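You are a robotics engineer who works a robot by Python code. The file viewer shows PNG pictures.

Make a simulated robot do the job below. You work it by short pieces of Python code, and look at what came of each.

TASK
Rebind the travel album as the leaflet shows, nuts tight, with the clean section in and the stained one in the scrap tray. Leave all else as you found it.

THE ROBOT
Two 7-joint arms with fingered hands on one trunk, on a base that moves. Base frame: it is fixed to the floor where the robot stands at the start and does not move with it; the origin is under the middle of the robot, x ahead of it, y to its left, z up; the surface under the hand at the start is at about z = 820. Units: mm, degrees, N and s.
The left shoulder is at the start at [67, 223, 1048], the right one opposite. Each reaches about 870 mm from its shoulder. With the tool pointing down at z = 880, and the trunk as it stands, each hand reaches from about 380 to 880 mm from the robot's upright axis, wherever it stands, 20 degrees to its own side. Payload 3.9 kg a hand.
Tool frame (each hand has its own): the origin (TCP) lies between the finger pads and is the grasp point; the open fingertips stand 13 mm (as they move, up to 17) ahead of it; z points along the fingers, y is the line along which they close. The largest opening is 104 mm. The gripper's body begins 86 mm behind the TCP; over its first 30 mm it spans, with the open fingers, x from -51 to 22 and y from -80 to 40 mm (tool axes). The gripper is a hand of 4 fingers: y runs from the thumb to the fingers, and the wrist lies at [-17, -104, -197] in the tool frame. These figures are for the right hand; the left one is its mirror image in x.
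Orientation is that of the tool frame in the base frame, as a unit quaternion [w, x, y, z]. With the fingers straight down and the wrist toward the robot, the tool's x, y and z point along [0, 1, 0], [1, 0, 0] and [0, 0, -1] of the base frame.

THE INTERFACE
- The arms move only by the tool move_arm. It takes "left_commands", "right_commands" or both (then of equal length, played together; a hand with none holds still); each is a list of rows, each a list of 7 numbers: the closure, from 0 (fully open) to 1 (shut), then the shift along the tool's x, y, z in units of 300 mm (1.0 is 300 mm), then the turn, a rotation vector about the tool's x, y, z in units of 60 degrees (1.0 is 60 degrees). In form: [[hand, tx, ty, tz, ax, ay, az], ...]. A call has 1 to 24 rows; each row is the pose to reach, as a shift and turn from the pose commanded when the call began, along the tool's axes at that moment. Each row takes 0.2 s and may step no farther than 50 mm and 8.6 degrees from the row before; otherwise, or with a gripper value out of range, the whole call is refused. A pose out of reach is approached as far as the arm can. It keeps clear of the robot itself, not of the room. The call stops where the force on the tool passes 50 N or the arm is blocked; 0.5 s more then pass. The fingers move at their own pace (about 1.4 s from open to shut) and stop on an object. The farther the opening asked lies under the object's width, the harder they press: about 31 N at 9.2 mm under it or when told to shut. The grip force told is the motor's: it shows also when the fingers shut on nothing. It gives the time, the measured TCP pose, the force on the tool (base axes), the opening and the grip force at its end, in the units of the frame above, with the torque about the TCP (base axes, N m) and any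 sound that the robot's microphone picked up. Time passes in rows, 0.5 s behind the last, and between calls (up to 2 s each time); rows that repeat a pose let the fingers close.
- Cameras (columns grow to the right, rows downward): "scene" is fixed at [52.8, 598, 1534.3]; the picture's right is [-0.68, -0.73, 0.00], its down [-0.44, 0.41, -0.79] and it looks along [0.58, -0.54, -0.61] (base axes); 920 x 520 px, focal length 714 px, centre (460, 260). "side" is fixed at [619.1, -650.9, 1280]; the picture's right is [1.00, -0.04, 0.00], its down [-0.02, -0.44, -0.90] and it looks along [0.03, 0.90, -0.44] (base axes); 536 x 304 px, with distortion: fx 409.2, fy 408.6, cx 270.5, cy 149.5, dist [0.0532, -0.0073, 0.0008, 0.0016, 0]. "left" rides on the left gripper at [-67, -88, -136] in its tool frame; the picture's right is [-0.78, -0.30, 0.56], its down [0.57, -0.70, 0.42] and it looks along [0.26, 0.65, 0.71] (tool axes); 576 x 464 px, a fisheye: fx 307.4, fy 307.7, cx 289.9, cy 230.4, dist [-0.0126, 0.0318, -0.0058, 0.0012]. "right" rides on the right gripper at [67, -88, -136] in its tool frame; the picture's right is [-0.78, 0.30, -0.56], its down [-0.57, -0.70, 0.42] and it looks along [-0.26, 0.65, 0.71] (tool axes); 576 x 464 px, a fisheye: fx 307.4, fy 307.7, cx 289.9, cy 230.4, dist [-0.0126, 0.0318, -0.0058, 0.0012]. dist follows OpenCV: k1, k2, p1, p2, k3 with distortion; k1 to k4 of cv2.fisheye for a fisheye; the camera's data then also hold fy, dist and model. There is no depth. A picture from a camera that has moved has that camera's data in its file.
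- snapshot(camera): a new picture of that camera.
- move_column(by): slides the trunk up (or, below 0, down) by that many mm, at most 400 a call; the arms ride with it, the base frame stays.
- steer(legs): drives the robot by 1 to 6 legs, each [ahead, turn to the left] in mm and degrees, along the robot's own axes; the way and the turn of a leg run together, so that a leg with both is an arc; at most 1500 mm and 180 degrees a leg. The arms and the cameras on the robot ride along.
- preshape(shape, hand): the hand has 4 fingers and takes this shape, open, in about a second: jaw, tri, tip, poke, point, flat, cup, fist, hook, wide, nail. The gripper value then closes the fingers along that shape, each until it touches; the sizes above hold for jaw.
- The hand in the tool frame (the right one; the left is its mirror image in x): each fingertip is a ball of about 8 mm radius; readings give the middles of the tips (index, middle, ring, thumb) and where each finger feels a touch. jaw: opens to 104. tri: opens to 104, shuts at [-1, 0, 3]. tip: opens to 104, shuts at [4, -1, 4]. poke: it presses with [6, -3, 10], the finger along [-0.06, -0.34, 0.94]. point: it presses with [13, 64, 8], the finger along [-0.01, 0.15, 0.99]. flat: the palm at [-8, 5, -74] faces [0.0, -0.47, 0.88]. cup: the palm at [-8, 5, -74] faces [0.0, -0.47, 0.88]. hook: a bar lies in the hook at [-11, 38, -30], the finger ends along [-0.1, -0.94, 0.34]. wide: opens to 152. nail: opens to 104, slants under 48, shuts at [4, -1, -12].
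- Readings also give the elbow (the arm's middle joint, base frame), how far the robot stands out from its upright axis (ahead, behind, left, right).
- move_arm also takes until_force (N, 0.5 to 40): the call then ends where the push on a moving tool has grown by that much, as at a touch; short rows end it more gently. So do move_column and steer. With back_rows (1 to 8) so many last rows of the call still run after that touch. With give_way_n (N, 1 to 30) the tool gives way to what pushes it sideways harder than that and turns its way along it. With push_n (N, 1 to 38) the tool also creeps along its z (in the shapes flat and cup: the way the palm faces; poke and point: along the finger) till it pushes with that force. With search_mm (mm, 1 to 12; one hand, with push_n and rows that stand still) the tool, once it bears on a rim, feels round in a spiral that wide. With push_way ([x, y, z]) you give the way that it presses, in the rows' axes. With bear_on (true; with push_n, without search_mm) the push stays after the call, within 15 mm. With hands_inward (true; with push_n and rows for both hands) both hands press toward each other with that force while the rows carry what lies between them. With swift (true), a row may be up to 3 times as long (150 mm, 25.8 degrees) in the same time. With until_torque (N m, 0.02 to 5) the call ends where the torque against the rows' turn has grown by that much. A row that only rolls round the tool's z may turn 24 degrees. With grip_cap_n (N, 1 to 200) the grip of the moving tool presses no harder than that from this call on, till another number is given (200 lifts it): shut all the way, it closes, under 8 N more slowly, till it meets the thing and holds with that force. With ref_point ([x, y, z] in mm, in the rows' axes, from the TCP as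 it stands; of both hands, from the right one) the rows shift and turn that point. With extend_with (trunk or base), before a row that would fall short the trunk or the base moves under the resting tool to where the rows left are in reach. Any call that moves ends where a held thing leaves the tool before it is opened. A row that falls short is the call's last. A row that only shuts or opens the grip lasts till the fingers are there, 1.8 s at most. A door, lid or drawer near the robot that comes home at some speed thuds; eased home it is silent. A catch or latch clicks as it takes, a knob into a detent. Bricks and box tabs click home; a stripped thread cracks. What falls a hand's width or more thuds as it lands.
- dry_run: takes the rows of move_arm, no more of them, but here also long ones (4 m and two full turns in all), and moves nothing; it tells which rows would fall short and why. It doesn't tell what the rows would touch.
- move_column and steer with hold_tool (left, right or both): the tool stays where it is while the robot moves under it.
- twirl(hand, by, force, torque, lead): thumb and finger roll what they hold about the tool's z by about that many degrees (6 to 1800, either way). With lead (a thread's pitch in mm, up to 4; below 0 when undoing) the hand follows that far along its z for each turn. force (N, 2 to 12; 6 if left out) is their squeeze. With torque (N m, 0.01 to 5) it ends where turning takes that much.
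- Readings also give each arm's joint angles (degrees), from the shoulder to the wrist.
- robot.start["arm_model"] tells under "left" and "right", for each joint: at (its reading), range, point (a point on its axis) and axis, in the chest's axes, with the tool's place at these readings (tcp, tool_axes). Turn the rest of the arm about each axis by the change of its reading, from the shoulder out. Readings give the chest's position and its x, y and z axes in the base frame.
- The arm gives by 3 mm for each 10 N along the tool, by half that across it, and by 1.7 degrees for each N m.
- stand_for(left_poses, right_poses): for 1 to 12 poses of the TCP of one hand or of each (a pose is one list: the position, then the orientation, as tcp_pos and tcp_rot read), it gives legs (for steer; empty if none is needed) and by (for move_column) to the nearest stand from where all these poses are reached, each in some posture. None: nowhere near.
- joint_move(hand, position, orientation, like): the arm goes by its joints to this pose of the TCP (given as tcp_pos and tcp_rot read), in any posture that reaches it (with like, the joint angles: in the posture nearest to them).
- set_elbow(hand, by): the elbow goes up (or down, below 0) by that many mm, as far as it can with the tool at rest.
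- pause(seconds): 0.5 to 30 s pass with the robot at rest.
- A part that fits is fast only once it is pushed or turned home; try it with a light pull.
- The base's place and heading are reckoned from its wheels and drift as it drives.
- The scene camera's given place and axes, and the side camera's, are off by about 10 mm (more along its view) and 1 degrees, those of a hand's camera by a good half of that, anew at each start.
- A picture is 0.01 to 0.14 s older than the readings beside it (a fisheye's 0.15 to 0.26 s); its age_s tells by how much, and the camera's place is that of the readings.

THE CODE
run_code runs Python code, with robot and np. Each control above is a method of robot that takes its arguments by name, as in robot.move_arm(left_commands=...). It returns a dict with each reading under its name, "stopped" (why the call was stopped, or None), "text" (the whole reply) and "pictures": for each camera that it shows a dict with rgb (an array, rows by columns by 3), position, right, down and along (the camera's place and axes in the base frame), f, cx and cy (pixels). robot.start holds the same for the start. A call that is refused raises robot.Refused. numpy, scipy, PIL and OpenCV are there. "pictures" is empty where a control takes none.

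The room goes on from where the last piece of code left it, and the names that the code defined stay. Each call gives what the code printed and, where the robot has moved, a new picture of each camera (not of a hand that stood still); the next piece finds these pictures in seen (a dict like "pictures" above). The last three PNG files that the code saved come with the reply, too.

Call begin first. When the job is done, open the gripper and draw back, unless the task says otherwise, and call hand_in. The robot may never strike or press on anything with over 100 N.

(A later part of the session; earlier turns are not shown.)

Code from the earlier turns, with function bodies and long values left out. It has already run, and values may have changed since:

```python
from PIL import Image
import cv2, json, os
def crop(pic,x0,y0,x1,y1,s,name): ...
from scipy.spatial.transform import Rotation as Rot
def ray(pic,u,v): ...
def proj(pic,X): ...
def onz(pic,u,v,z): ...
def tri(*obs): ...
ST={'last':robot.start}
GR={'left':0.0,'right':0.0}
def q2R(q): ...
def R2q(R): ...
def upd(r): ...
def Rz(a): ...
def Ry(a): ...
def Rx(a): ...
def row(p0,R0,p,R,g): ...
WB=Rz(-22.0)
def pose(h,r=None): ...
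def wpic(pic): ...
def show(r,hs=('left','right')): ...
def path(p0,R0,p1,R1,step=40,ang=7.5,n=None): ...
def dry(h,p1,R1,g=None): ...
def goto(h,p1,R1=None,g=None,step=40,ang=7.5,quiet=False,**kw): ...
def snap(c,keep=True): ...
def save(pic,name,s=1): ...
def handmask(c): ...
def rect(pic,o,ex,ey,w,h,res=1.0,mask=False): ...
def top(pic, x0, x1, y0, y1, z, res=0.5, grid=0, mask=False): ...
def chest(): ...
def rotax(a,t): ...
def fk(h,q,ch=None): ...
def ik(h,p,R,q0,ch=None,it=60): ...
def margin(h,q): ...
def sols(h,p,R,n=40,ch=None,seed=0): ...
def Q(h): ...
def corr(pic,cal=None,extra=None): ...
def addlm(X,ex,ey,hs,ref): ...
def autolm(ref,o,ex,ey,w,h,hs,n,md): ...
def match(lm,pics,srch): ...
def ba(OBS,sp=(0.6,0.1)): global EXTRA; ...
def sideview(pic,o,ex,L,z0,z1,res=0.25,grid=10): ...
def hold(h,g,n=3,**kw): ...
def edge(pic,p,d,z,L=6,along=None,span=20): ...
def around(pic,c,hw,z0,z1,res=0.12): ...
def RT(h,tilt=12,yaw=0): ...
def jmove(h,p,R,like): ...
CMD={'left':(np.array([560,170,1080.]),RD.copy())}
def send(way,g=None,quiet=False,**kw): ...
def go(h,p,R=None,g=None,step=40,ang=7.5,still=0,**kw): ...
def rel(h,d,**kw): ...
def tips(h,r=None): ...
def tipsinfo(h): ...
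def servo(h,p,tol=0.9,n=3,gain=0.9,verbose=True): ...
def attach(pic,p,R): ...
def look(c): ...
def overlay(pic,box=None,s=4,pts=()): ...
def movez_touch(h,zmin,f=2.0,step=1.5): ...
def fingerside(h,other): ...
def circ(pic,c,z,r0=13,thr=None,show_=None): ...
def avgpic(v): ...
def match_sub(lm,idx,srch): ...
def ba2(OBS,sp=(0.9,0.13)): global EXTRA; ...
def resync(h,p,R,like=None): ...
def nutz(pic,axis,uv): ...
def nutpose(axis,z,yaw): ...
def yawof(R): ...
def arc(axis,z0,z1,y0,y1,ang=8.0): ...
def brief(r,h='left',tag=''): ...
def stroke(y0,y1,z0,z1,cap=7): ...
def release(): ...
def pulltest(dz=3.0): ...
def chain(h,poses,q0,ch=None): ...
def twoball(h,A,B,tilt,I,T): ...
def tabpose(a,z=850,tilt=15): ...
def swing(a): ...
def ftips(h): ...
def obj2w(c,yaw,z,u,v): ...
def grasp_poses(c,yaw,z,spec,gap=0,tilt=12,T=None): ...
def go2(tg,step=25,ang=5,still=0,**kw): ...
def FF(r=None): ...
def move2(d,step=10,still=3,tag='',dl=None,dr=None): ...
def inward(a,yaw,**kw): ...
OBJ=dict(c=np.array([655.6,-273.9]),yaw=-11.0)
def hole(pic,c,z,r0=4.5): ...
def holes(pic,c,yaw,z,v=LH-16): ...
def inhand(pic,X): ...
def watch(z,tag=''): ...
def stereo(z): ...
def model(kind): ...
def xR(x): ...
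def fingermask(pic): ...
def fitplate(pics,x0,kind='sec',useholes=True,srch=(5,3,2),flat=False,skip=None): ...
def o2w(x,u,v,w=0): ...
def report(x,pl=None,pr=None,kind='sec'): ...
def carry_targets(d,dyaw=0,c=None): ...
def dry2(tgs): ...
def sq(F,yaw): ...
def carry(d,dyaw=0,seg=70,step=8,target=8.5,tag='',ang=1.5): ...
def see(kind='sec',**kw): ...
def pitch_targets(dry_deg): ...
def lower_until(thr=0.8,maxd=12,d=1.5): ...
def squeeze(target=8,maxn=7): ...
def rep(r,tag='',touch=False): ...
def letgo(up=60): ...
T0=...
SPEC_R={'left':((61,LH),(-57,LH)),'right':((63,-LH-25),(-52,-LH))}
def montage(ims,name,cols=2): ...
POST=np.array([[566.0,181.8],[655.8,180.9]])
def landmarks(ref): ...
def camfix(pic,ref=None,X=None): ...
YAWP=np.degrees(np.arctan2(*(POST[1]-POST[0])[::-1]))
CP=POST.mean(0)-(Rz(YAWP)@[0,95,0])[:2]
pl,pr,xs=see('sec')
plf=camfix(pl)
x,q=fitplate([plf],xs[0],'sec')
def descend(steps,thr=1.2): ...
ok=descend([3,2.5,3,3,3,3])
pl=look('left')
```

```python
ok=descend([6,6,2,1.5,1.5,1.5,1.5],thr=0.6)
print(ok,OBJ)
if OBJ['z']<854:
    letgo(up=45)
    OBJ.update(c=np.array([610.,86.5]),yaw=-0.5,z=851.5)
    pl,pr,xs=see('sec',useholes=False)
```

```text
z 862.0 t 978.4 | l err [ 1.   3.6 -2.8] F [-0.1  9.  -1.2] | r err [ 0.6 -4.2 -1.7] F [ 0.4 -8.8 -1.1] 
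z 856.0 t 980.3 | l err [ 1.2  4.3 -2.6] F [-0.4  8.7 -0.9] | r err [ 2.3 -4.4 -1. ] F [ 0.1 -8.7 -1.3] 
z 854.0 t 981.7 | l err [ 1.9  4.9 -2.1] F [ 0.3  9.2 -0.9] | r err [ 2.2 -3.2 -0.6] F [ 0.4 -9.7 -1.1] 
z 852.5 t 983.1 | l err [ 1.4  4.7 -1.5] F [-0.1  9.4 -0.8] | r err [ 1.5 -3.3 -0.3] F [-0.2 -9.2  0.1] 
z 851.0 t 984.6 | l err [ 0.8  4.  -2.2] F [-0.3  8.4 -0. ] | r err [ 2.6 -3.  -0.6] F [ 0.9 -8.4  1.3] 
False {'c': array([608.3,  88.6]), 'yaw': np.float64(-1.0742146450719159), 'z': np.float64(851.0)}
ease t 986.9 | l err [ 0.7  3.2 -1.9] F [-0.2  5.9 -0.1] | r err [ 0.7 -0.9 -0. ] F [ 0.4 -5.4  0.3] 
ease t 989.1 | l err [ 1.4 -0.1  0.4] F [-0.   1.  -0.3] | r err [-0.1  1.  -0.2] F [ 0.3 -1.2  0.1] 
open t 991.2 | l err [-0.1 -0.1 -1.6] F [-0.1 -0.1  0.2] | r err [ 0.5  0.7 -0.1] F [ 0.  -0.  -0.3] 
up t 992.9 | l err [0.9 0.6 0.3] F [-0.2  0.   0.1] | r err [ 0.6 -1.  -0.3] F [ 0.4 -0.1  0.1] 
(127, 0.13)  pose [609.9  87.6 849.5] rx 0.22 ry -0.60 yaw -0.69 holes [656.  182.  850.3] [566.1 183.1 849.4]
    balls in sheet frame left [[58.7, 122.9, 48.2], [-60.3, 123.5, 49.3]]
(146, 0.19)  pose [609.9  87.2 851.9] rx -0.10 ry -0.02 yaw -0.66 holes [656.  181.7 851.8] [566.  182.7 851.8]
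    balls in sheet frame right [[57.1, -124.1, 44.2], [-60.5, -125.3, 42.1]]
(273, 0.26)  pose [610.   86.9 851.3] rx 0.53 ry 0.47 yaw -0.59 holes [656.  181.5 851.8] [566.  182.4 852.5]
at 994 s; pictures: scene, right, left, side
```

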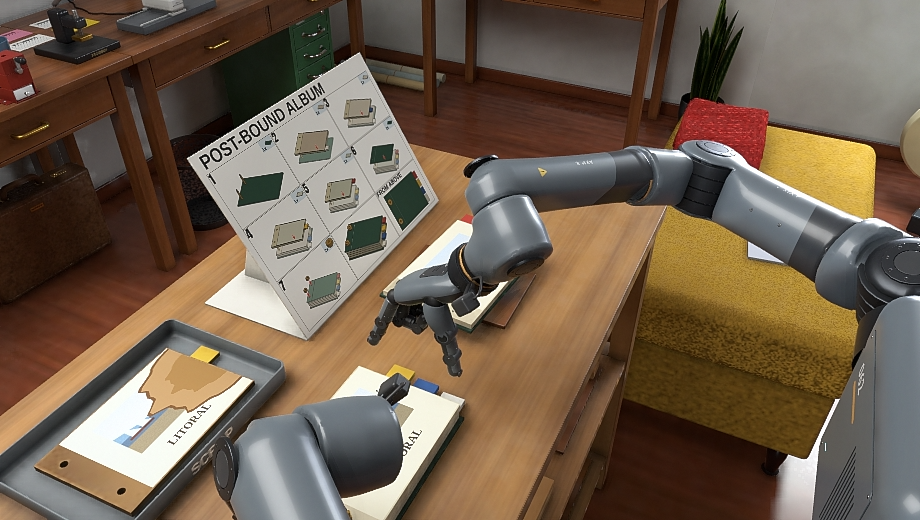

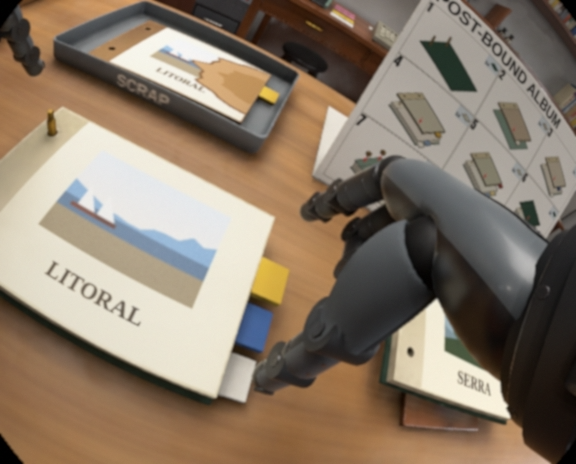

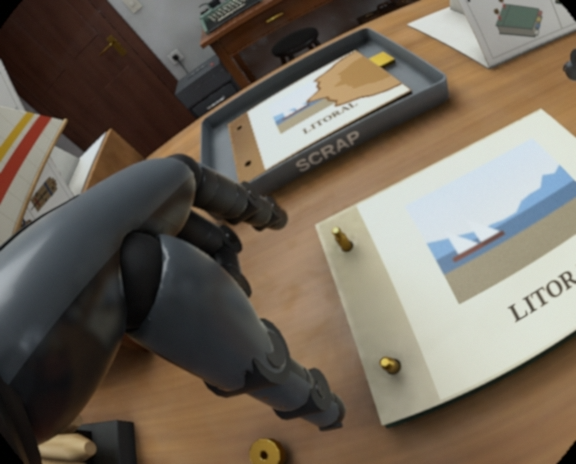

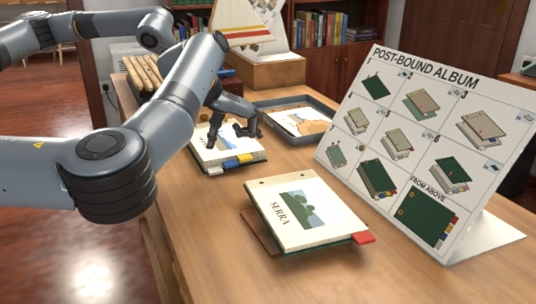

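```python
plf=camfix(pl)
ims=[top(plf,554,580,169,195,874.3,res=0.06,grid=5),top(plf,644,670,169,195,874.3,res=0.06,grid=5)]
montage(ims,'m.png',2)
tgA=grasp_poses(np.array([610.,86.5]),-0.5,905,SPEC_R,gap=6,tilt=1,T=T0)
tgR=grasp_poses(np.array([646.5,-272.5]),-4.5,905,SPEC_R,gap=6,tilt=1,T=T0)
tgR2=grasp_poses(np.array([646.5,-272.5]),-4.5,856,SPEC_R,gap=0,tilt=1,T=T0)
for h in tgA: resync(h,*tgA[h])
dry2([tgR,tgR2])
r=go2(tgR,step=25,still=2)
tg=grasp_poses(np.array([646.5,-272.5]),-4.5,876,SPEC_R,gap=6,tilt=1,T=T0)
r=go2(tg,step=15,still=3)
OBJ.update(c=np.array([646.5,-272.5]),yaw=-4.5,z=858.5)
pl,pr,xs=see('sec')
```

```text
camfix n 22 nut [-0.1 -0.8  0.1 -0.  -0.  -0. ] res 0.02
t 997.0 stopped: None
  left [614.1 217.2 906.4] rv [-1.2 -0.8  5. ] F [-0.4 -0.4  0.1] T [0.03, 0.03, 0.01] w 99.3 gf 0.0 J [  72   78  -57   98 -108   69 -134]
   err [ 0.8  0.8 -0.7]
t 998.3 stopped: None
  right [612.9 -56.3 908.5] rv [  1.1  -1.4 -18.4] F [-0.6 -0.9  0.2] T [0.04, 0.01, 0.01] w 94.8 gf 0.1 J [  82   48  -59   91 -125   92 -106]
   err [-0.3 -0.6  1.4]
reach ok
t 1002.9 stopped: None
  left [ 659.4 -144.4  906.7] rv [-1.  -1.   0.8] F [ 1.3  0.6 -0.1] T [0.04, -0.03, 0.03] w 99.3 gf 0.1 J [  96   16  -65   52 -122   77 -122]
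  right [ 640.7 -415.7  906.8] rv [  0.8  -1.1 -22.3] F [-0.1 -0.9  0.4] T [0.05, -0.02, 0.0] w 94.8 gf 0.1 J [  61   87  -51   82 -105   65 -143]
   err left [ 0.6 -1.3 -0.4]
   err right [ 0.9 -1.1 -0.3]
t 1004.4 stopped: None
  left [ 661.4 -143.6  878.2] rv [-1.  -1.   0.8] F [-0.6  0.8 -0.6] T [0.04, 0.0, 0.01] w 99.3 gf 0.1 J [  93   15  -65   52 -124   75 -121]
  right [ 641.1 -414.6  877.6] rv [  0.8  -1.1 -22.3] F [-0.3  0.3  0.1] T [-0.02, -0.01, 0.01] w 94.8 gf 0.2 J [  59   86  -52   83 -106   62 -142]
   err left [ 2.5 -0.5  0.1]
   err right [ 1.3 -0.  -0.5]
(165, 0.28)  pose [ 646.6 -274.3  859.2] rx 0.56 ry 0.67 yaw -4.16 holes [ 698.3 -182.8  859.6] [ 608.6 -176.3  860.6]
    balls in sheet frame left [[62.7, 124.7, 16.2], [-56.3, 126.6, 15.3]]
(113, 0.15)  pose [ 646.2 -271.5  859.7] rx -0.09 ry 0.13 yaw -4.60 holes [ 698.7 -180.4  859.4] [ 609.  -173.2  859.7]
    balls in sheet frame right [[63.8, -148.8, 15.4], [-51.5, -125.0, 15.9]]
(278, 0.41)  pose [ 646.  -273.1  857.4] rx 0.29 ry -1.30 yaw -4.60 holes [ 698.5 -182.   858.9] [ 608.8 -174.8  856.9]
at 1006 s; pictures: scene, right, left, side, m.png
```

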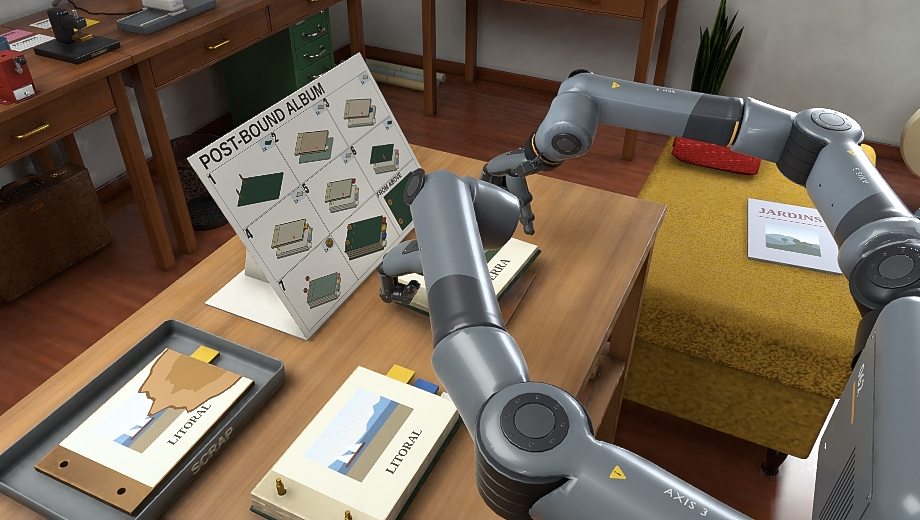

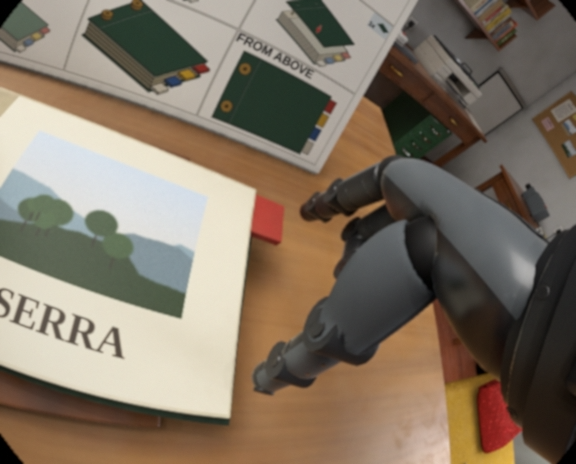

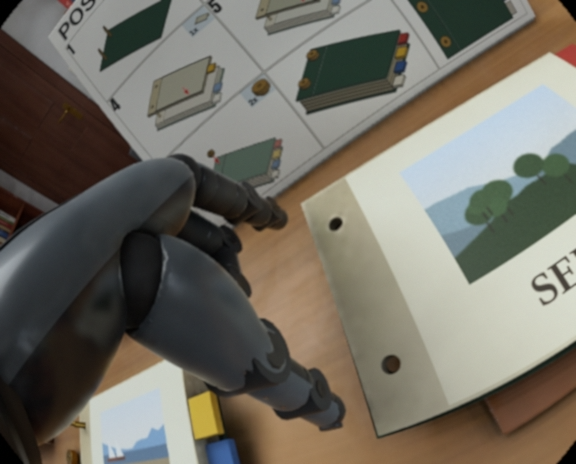

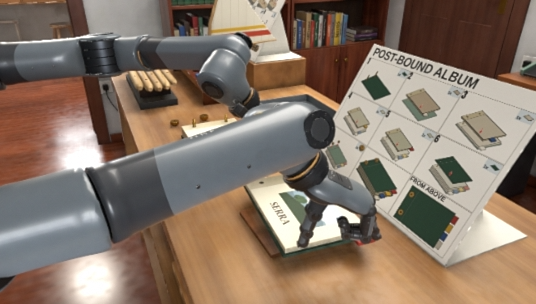

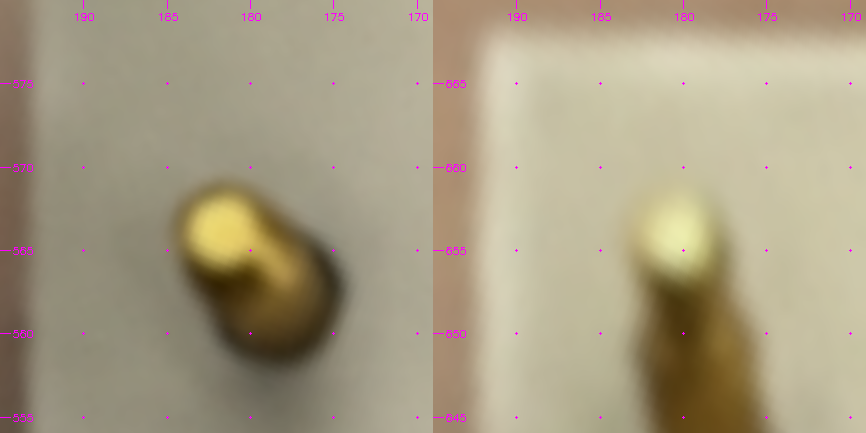

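```python
POST=np.array([[566.1,181.7],[655.9,180.5]])
print(ST['last']['left_fingertips'],ST['last']['right_fingertips'],GR)
OBJ.update(c=np.array([646.3,-273.0]),yaw=-4.4,z=858.5)
def gp(c,yaw,zs,spec,gap,tilt,T=None):
    out={}
    for h in('left','right'):
        (ui,vi),(ut,vt)=spec[h]; s=1 if h=='left' else -1; I,Th=T[h] if T else ftips(h); g=gap[h] if isinstance(gap,dict) else gap
        out[h]=twoball(h,obj2w(c,yaw,zs[h][0],ui,vi+s*(7+g)),obj2w(c,yaw,zs[h][1],ut,vt+s*(7+g)),tilt,I,Th)
    return out
tg=gp(OBJ['c'],OBJ['yaw'],{'left':(858,858),'right':(856.5,858)},SPEC_R,5,1)
r=go2(tg,step=6,still=3,quiet=True); rep(r,'',True)
pl,pr,xs=see('sec')
Image.fromarray(cv2.resize(pr['rgb'][150:440,200:380],None,fx=3,fy=3,interpolation=cv2.INTER_CUBIC)).save('m.png')
```

```text
[[-12.6, 57.6, 3.8], [11.2, -3.4, -46.1], [29.6, -6.6, -53.5], [-0.4, -60.7, 1.1]] [[11.9, 56.6, 4.2], [-10.9, -3.4, -45.5], [-29.9, -7.5, -54.5], [-0.4, -60.4, 1.4]] {'left': 0.0, 'right': 0.0}
 t 1009.2 | l err [-0.2  0.2 -1.1] F [-0.1 -0.1 -0.2] | r err [-1.4 -0.2  1. ] F [-0.   0.4 -0.1] 
(142, 0.32)  pose [ 646.2 -274.6  859. ] rx 0.72 ry 0.73 yaw -3.95 holes [ 697.6 -182.9  859.7] [ 607.8 -176.7  860.8]
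    balls in sheet frame left [[63.1, 123.9, -3.1], [-55.8, 125.2, -4.1]]
(105, 0.12)  pose [ 644.7 -272.3  860.4] rx -0.16 ry 0.28 yaw -4.51 holes [ 697.  -181.1  859.9] [ 607.3 -174.   860.3]
    balls in sheet frame right [[64.1, -148.5, -3.3], [-50.9, -123.8, -2.2]]
(249, 0.29)  pose [ 645.8 -273.9  858.2] rx 0.34 ry -0.22 yaw -4.35 holes [ 697.9 -182.5  859. ] [ 608.1 -175.7  858.6]
at 1011 s; pictures: scene, right, left, side, m.png
```

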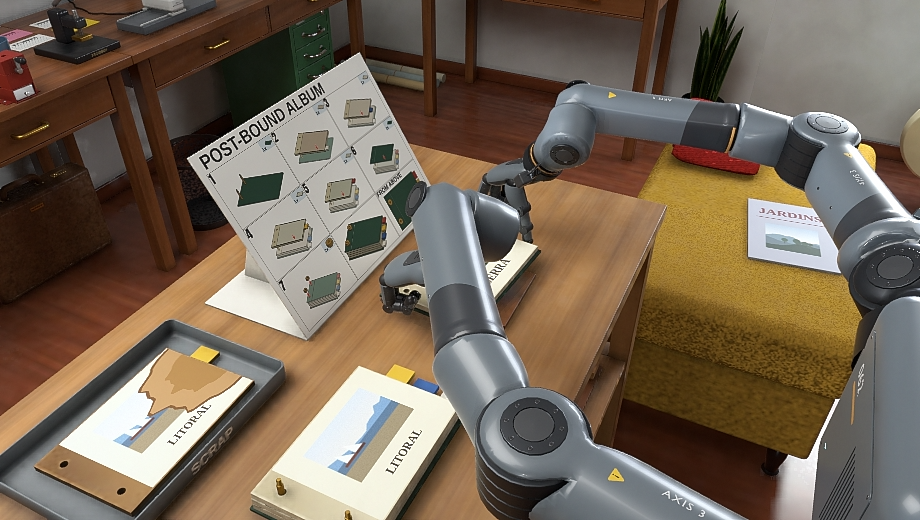

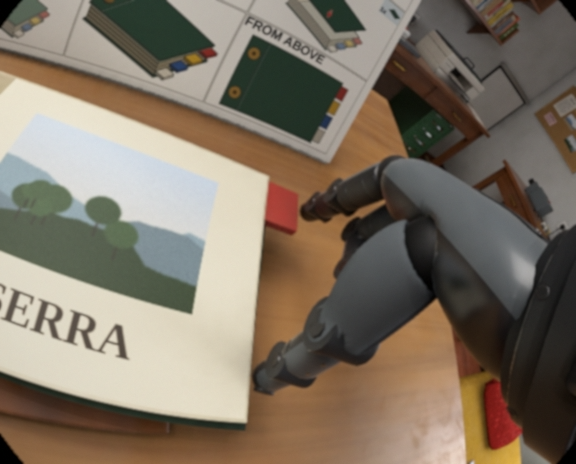

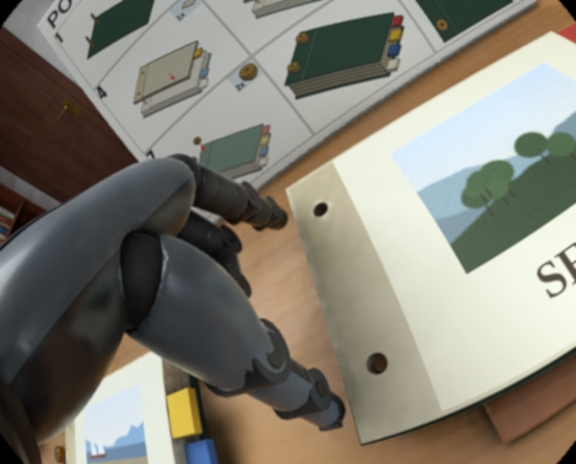

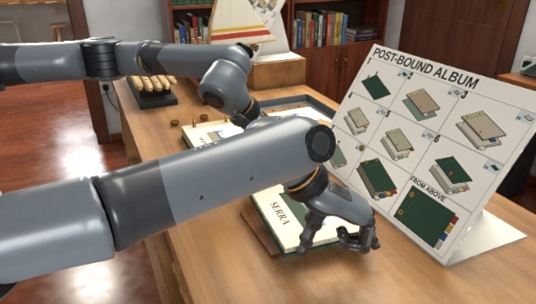

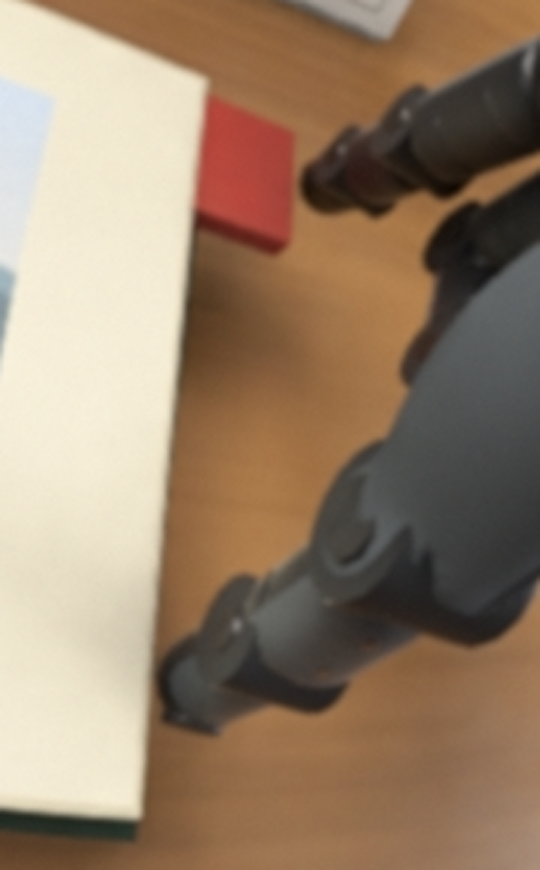

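```python
v=Rz(OBJ['yaw'])@np.array([0,1.,0])
move2([0,0,0],dl=-4*v+[0,0,1.3],dr=3.3*v+[0,0,0.3],step=2,tag='in')
inward(2.5,OBJ['yaw'],tag='in')
squeeze(8.5,maxn=8)
rep(ST['last'],'',True)
ok=carry([0,0,10],step=3,target=8.5)
rep(ST['last'],'',True)
OBJ['z']=867
pl,pr,xs=see('sec')
```

```text
in t 1013.8 | l err [-0.7 -0.5 -1.2] F [-0.2  0.2 -0.1] | r err [ 0.3 -1.3  1.3] F [ 0.2 -0.   0.2] 
in t 1015.8 | l err [ 1.   0.6 -0.4] F [0.3 1.6 0.1] | r err [-0.1 -1.9 -0.7] F [-0.  -1.8  0.5] 
squeeze t 1017.3 | l err [ 1.2  2.  -0.7] F [ 0.4  3.8 -0.3] | r err [-0.6 -1.5  0. ] F [-0.1 -4.   1.1] 
squeeze t 1019.1 | l err [2.  3.6 0.2] F [ 2.   6.7 -0.2] | r err [-0.5 -2.7  1. ] F [-1.6 -7.4 -0.2] 
squeeze t 1020.9 | l err [1.5 4.5 0.2] F [1.4 8.9 0.6] | r err [-0.4 -3.8  0.9] F [-1.6 -9.2  1.2] 
tips [[-10.4, 49.2, 5.0], [0.9, -64.6, -1.3]] [[11.3, 49.8, 5.1], [-0.2, -56.4, 1.2]]
 t 1020.9 | l err [1.5 4.5 0.2] F [1.4 8.9 0.6] | r err [-0.4 -3.8  0.9] F [-1.6 -9.2  1.2] 
       left_touch: [[-17.0, 48.9, 4.4], -, -, [-6.9, -64.6, 0.7]]
       right_touch: [[17.9, 48.2, 2.6], -, -, [6.2, -60.1, 1.1]]
 t 1023.1 | l err [-0.3  3.4 -0.9] F [ 2.2  7.3 -0.6] | r err [-0.2 -3.4  0. ] F [-2.  -7.5 -0.5] 
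   squeeze 7.5  weight 1.0
 t 1023.1 | l err [-0.3  3.4 -0.9] F [ 2.2  7.3 -0.6] | r err [-0.2 -3.4  0. ] F [-2.  -7.5 -0.5] 
       left_touch: [[-17.3, 50.4, 4.3], -, -, [-3.3, -60.3, 9.0]]
       right_touch: [[17.7, 46.0, 4.0], -, -, [7.5, -62.1, 8.0]]
(83, 0.14)  pose [ 643.5 -272.1  863. ] rx 0.26 ry -4.29 yaw -4.66 holes [ 695.9 -181.1  866.8] [ 606.4 -173.8  860. ]
    balls in sheet frame left [[56.2, 116.9, 0.1], [-53.3, 114.0, 9.8]]
(107, 0.11)  pose [ 644.2 -270.3  865.2] rx -0.08 ry -3.65 yaw -4.25 holes [ 696.  -178.9  867.9] [ 606.4 -172.2  862.2]
    balls in sheet frame right [[56.5, -142.6, -2.7], [-43.4, -118.2, 6.5]]
(193, 0.35)  pose [ 643.8 -272.   862.8] rx 0.36 ry -4.23 yaw -4.36 holes [ 695.7 -180.7  866.7] [ 606.2 -173.9  860.1]
at 1024 s; pictures: scene, right, left, side
```

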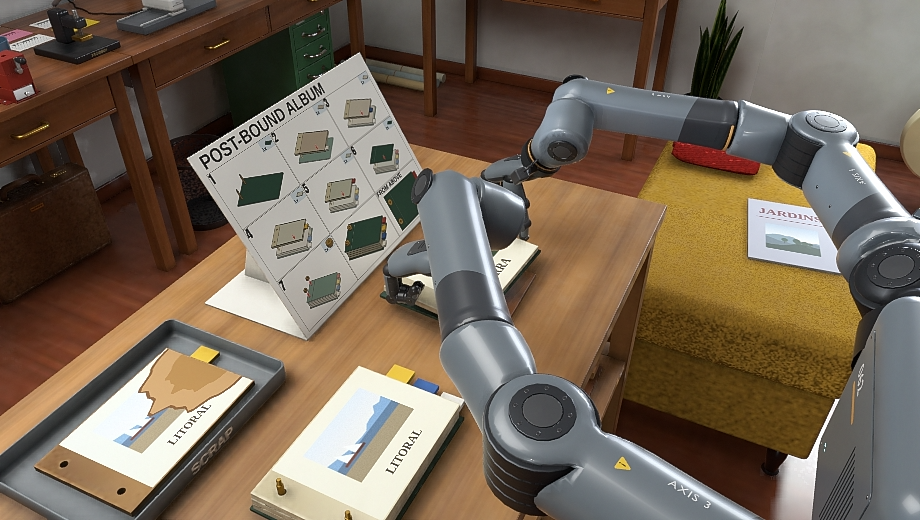

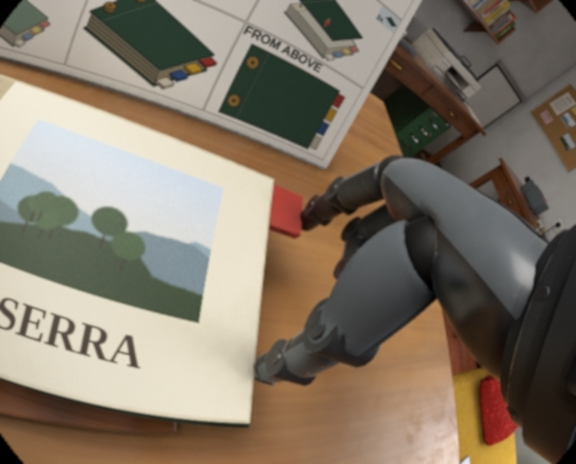

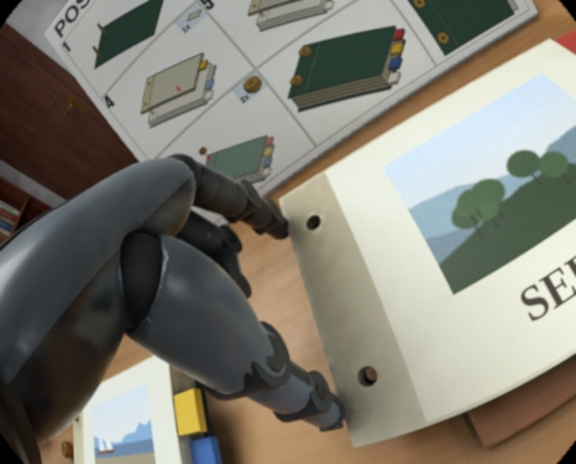

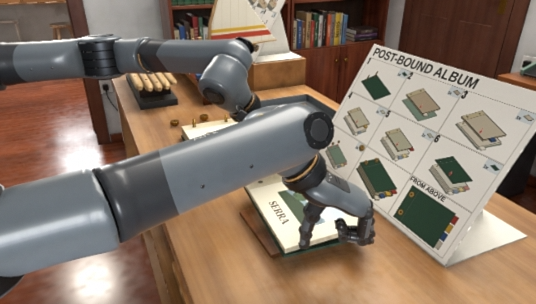

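```python
def rot_about(P,axis,deg):
    Rr=Rot.from_rotvec(np.radians(deg)*np.array(axis)).as_matrix(); P=np.array(P,float)
    return {h:(P+Rr@(CMD[h][0]-P),Rr@CMD[h][1]) for h in('left','right')}
P=o2w(xs[2],-50,0,8)
r=go2(rot_about(P,v,4.8),step=3,ang=1,still=3,quiet=True); rep(r,'tipped',True)
letgo(up=18)
OBJ.update(c=np.array([644.5,-272.0]),yaw=-4.4,z=859)
pl,pr,xs=see('sec')
ps=look('side'); pc=look('scene')
Image.fromarray(cv2.resize(pc['rgb'][200:350,360:560],None,fx=5,fy=5,interpolation=cv2.INTER_CUBIC)).save('m.png')
montage([top(pl,555,740,-200,-130,849.5,res=0.25,grid=10),top(pr,555,740,-425,-355,849.5,res=0.25,grid=10)],'m2.png')
```

```text
tipped t 1028.2 | l err [ 2.7  3.1 -0.6] F [1.7 7.9 0. ] | r err [-0.2 -3.6  0.3] F [-1.3 -7.5  0.1] 
       left_touch: [[-15.9, 46.5, 5.4], -, -, -]
       right_touch: [[16.8, 47.7, 2.9], -, -, [5.5, -60.6, 9.3]]
ease t 1030.5 | l err [-0.4  1.8 -1. ] F [ 0.5  3.8 -0.3] | r err [ 0.1 -0.6 -0.6] F [-0.4 -3.5 -0.1] 
ease t 1032.7 | l err [ 0.3 -0.9 -1. ] F [0.2 1.4 0. ] | r err [ 0.6  0.2 -0.6] F [-0.  -1.  -0.2] 
open t 1034.8 | l err [ 0.7  0.4 -0.6] F [-0.3  0.2 -0. ] | r err [0.6 0.9 0.6] F [ 0.1 -0.   0.1] 
up t 1035.7 | l err [ 0.1 -0.  -0.4] F [-0.2 -0.  -0.3] | r err [ 1.2  0.3 -0.1] F [-0.2  0.2  0.5] 
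(166, 0.27)  pose [ 643.3 -273.1  858.7] rx 0.42 ry 0.65 yaw -3.76 holes [ 694.4 -181.3  858.9] [ 604.6 -175.4  859.9]
    balls in sheet frame left [[62.4, 123.3, 18.0], [-53.8, 124.3, 27.7]]
(113, 0.1)  pose [ 643.8 -272.3  859. ] rx -0.18 ry -0.06 yaw -3.99 holes [ 695.3 -180.6  858.8] [ 605.5 -174.4  858.7]
    balls in sheet frame right [[66.8, -149.2, 15.6], [-49.0, -121.6, 27.3]]
(280, 0.43)  pose [ 643.2 -273.   858.3] rx 0.56 ry -0.03 yaw -3.82 holes [ 694.4 -181.2  859.2] [ 604.6 -175.2  859.2]
at 1036 s; pictures: scene, right, left, side, m.png, m2.png
```

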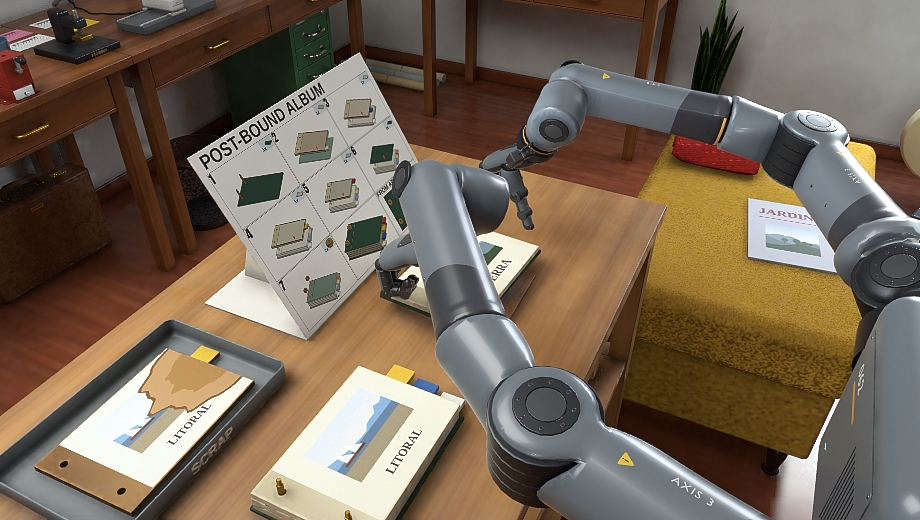

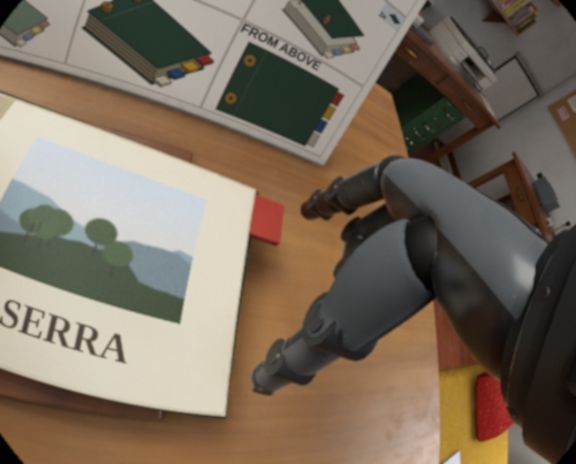

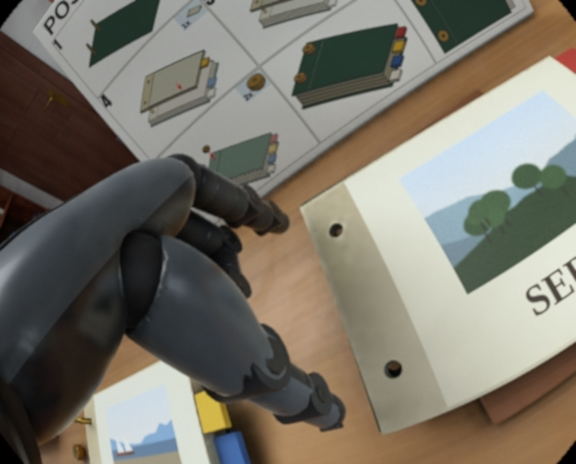

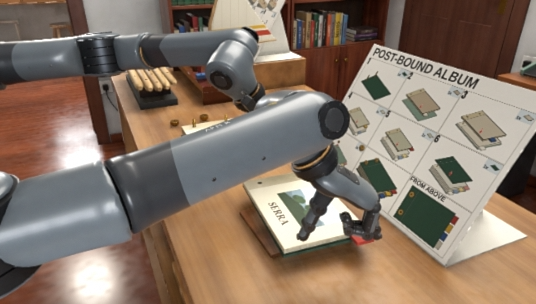

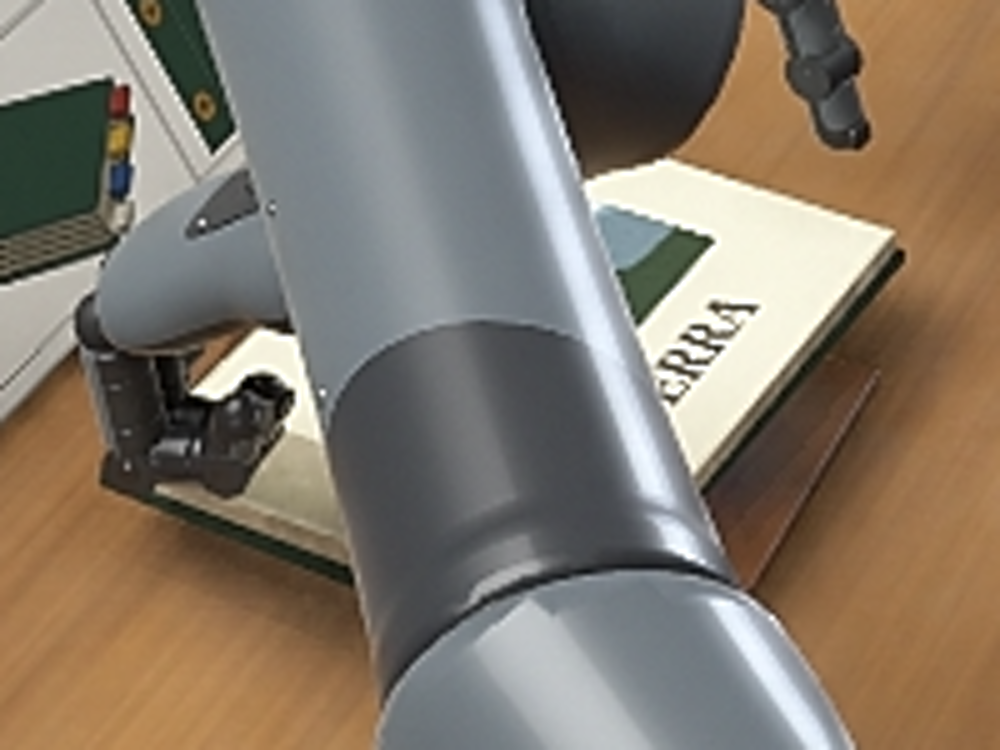

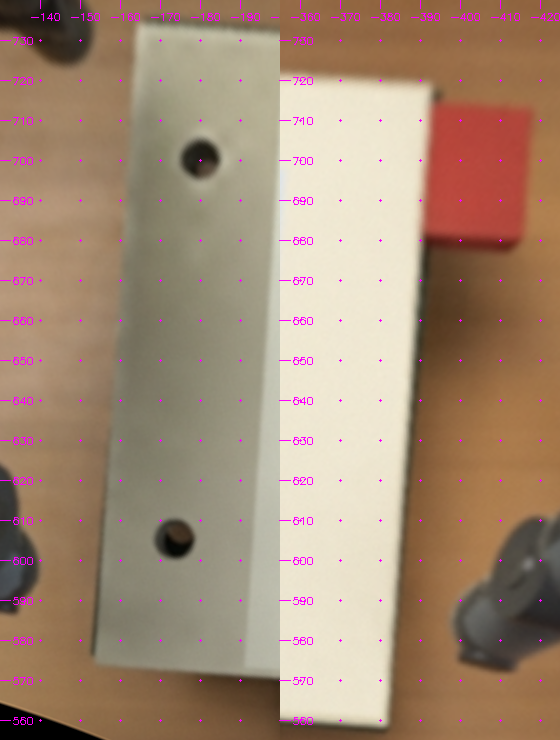

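```python
OBJ.update(c=np.array([643.4,-272.8]),yaw=-3.85,z=858.5); v=Rz(OBJ['yaw'])@np.array([0,1.,0])
def share(r=None):
    r=r or ST['last']; F=FF(r); out={}
    for h in('left','right'):
        T=WB@np.array(r[h+'_wrist_torque'])*1000; p,R=pose(h,r); t=np.array(r[h+'_fingertips'])[[0,3]]@R.T
        s=1 if h=='left' else -1; vv=Rz(OBJ['yaw'])@np.array([0,1.,0]); uu=Rz(OBJ['yaw'])@np.array([1.,0,0]); c=t-s*7*vv
        Fv=F[h]@vv; Fu=F[h]@uu; Tz=T[2]+(c.mean(0)@vv)*Fu
        a=(Tz-(c[1]@uu)*Fv)/((c[0]-c[1])@uu); out[h]=np.round([s*a,s*(Fv-a)],1)
    print('   load index/thumb',out); return out
SP={'left':((61,110.5),(-57,110.5)),'right':((63,-136.0),(-52,-110.5))}
for h in('left','right'): resync(h,*gp(OBJ['c'],OBJ['yaw'],{'left':(875,875),'right':(875,875)},SP,5,1)[h])
tg=gp(OBJ['c'],OBJ['yaw'],{'left':(859.5,859),'right':(856.5,858.3)},SP,4,1)
r=go2(tg,step=6,still=3,quiet=True); rep(r,'',True)
pl,pr,xs=see('sec')
```

```text
t 1037.3 stopped: None
  left [ 656.6 -144.   878. ] rv [-0.9 -1.7  1.9] F [ 0.4  0.2 -0.1] T [-0.02, 0.02, 0.02] w 101.5 gf 0.1 J [  92   15  -67   54 -125   75 -118]
   err [0.1 0.8 0.1]
t 1038.2 stopped: None
  right [ 639.4 -414.5  877.9] rv [  0.7  -1.5 -22. ] F [ 0.1 -0.7 -0.2] T [-0.02, 0.01, 0.01] w 103.9 gf 0.1 J [  58   86  -52   84 -107   61 -141]
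   err [1.1 0.3 0.6]
 t 1039.8 | l err [ 0.4 -0.5  0.3] F [-0.  -0.2 -0.1] | r err [-0.1 -0.3  0.3] F [ 0.3 -0.3 -0. ] 
(146, 0.3)  pose [ 643.4 -273.7  858.8] rx 0.34 ry 0.20 yaw -3.85 holes [ 694.7 -182.   859.2] [ 604.9 -175.9  859.5]
    balls in sheet frame left [[61.0, 121.9, 0.8], [-55.6, 121.7, 0.1]]
(106, 0.16)  pose [ 642.6 -271.1  859. ] rx -0.08 ry 0.13 yaw -3.99 holes [ 694.1 -179.5  858.7] [ 604.3 -173.2  859. ]
    balls in sheet frame right [[65.0, -148.9, -2.1], [-51.8, -122.9, -0.8]]
(251, 0.43)  pose [ 642.8 -272.4  857.1] rx -0.11 ry -1.36 yaw -4.33 holes [ 694.8 -181.1  857.9] [ 605.1 -174.3  855.8]
at 1040 s; pictures: scene, right, left, side
```

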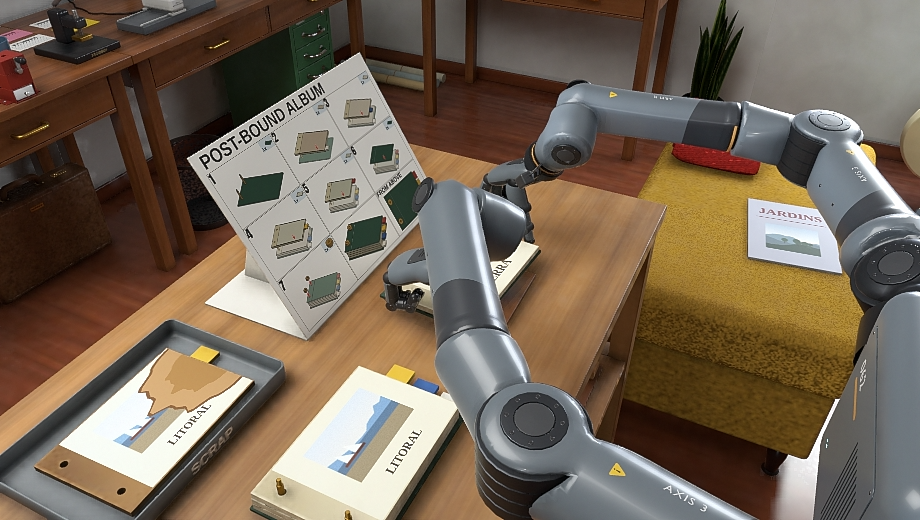

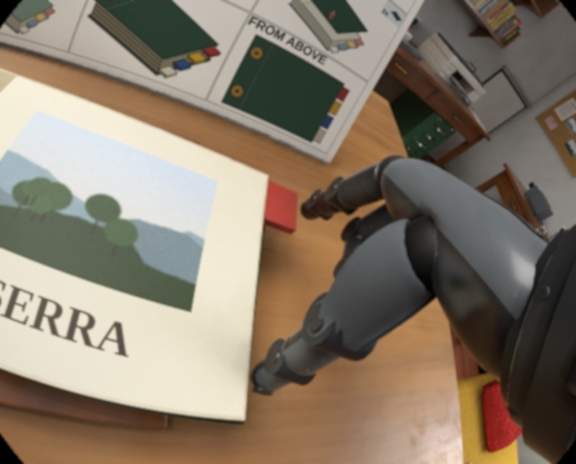

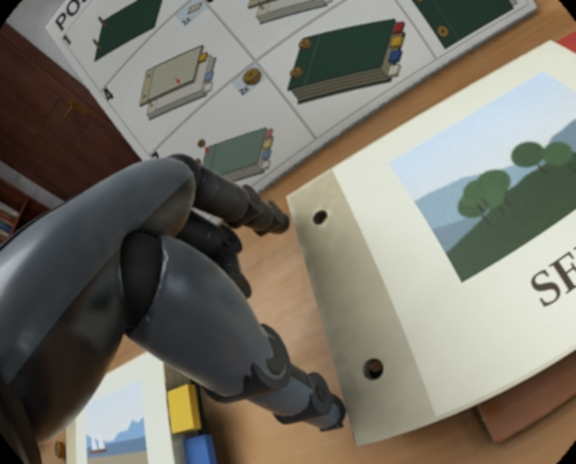

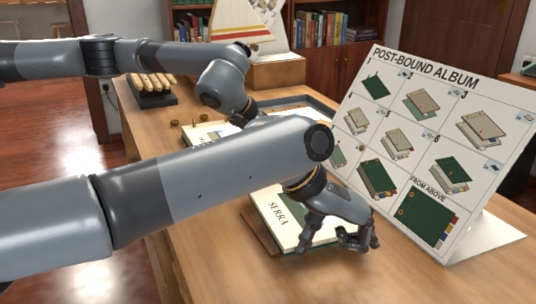

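```python
F=move2([0,0,0],dl=-3.4*v,dr=4.4*v,step=2,still=4,tag='in')
done={'left':False,'right':False}
for i in range(5):
    for h in done: done[h]=F[h][2]>(0.7 if h=='left' else 0.45) or ST['last'][h+'_touch'][3] not in (None,'-') and F[h][2]>0.3
    if all(done.values()): break
    F=move2([0,0,0],dl=[0,0,0 if done['left'] else -0.9],dr=[0,0,0 if done['right'] else -0.9],step=1,still=4,tag='down'); rep(ST['last'],'',True)
pl,pr,xs=see('sec')
print(ST['last']['left_touch'])
```

```text
in t 1041.6 | l err [-0.6  0.3 -0.1] F [-0.   1.1 -0.4] | r err [-0.6 -0.4  0.3] F [ 0.5 -1.   0.3] 
down t 1043.1 | l err [0.3 0.6 1.3] F [-0.4  1.9  0.6] | r err [-0.2 -0.6  0.3] F [-0.3 -1.6  0.3] 
 t 1043.1 | l err [0.3 0.6 1.3] F [-0.4  1.9  0.6] | r err [-0.2 -0.6  0.3] F [-0.3 -1.6  0.3] 
       left_touch: [-, -, -, [-6.1, -59.8, 4.9]]
       right_touch: [-, -, -, [7.2, -62.1, 0.6]]
(131, 0.22)  pose [ 644.3 -273.4  859.2] rx 0.43 ry 0.57 yaw -3.90 holes [ 695.6 -181.6  859.5] [ 605.9 -175.5  860.4]
    balls in sheet frame left [[59.0, 119.7, -0.0], [-52.5, 119.0, -1.3]]
(106, 0.13)  pose [ 643.5 -271.5  860.1] rx -0.02 ry 0.22 yaw -4.32 holes [ 695.5 -180.2  859.9] [ 605.8 -173.4  860.3]
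    balls in sheet frame right [[65.2, -144.2, -3.1], [-52.3, -119.8, -1.6]]
(235, 0.4)  pose [ 643.5 -272.4  858.5] rx -0.08 ry -0.66 yaw -4.47 holes [ 695.8 -181.2  858.9] [ 606.1 -174.2  857.9]
[None, None, None, [-6.1, -59.8, 4.9]]
at 1045 s; pictures: scene, right, left, side
```

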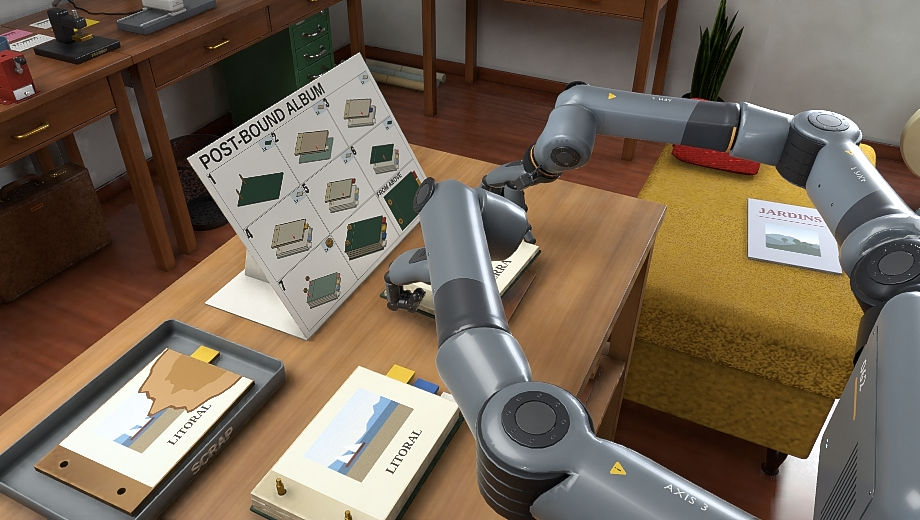

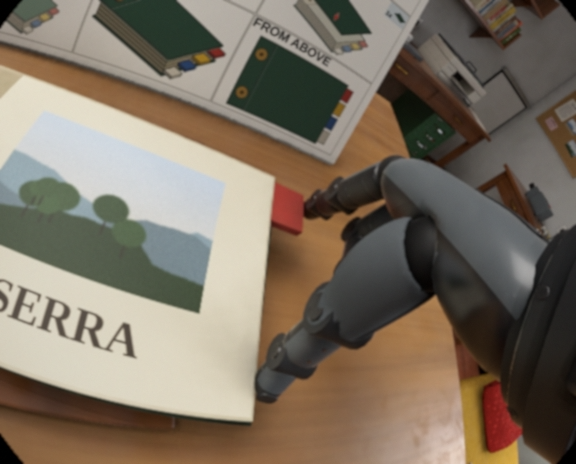

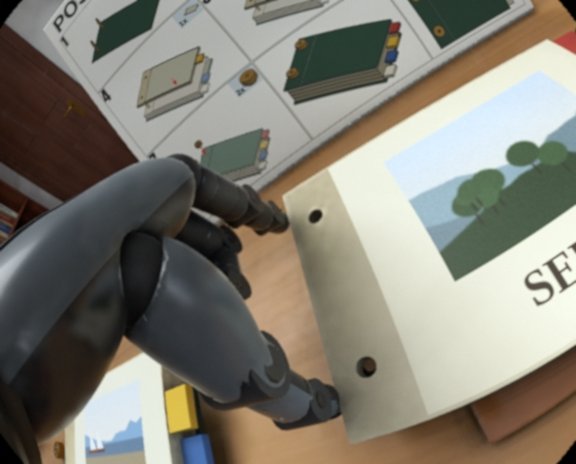

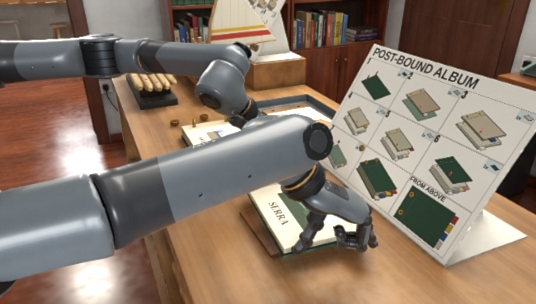

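```python
F=move2([0,0,-1.0],step=1,still=4,tag='down'); rep(ST['last'],'',True)
squeeze(8.5,maxn=8); rep(ST['last'],'',True); share()
pl,pr,xs=see('sec')
```

```text
down t 1048.0 | l err [0.4 0.9 1.9] F [-0.4  2.5  1.9] | r err [-0.2 -0.4  0.9] F [ 0.3 -2.5 -0. ] 
 t 1048.0 | l err [0.4 0.9 1.9] F [-0.4  2.5  1.9] | r err [-0.2 -0.4  0.9] F [ 0.3 -2.5 -0. ] 
       left_touch: [-, -, -, [-6.2, -60.1, 5.2]]
       right_touch: [[19.3, 55.0, 1.5], -, -, [7.3, -66.0, -0.9]]
squeeze t 1049.8 | l err [0.4 1.6 2.1] F [-0.1  3.8  1.5] | r err [-0.4 -0.9  0.9] F [ 1.  -4.7  0.7] 
squeeze t 1051.6 | l err [0.5 1.7 1.6] F [-1.2  7.7  2. ] | r err [-0.7 -1.9  0.7] F [ 0.6 -7.1  0.5] 
tips [[-11.7, 57.9, 3.4], [-0.1, -55.9, 1.2]] [[11.5, 50.5, 4.8], [-1.5, -63.7, -0.1]]
 t 1051.6 | l err [0.5 1.7 1.6] F [-1.2  7.7  2. ] | r err [-0.7 -1.9  0.7] F [ 0.6 -7.1  0.5] 
       left_touch: [[-18.2, 57.2, 3.7], -, -, [-7.2, -58.8, 3.0]]
       right_touch: [[17.2, 49.1, 3.6], -, -, [5.7, -65.9, -0.6]]
   load index/thumb {'left': array([1.2, 6.4]), 'right': array([4., 3.])}
(121, 0.23)  pose [ 643.6 -273.5  858.7] rx 0.35 ry 0.37 yaw -4.23 holes [ 695.5 -182.1  859. ] [ 605.7 -175.4  859.6]
    balls in sheet frame left [[62.6, 118.4, 1.3], [-51.8, 118.5, -0.8]]
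(105, 0.06)  pose [ 642.4 -271.   859.8] rx -0.13 ry 0.14 yaw -4.22 holes [ 694.3 -179.5  859.4] [ 604.5 -172.9  859.7]
    balls in sheet frame right [[58.0, -143.0, -4.8], [-54.8, -120.3, -1.5]]
(228, 0.43)  pose [ 642.9 -272.2  857.5] rx -0.27 ry -1.10 yaw -4.69 holes [ 695.5 -181.2  857.9] [ 605.8 -173.9  856.1]
at 1053 s; pictures: scene, right, side
```

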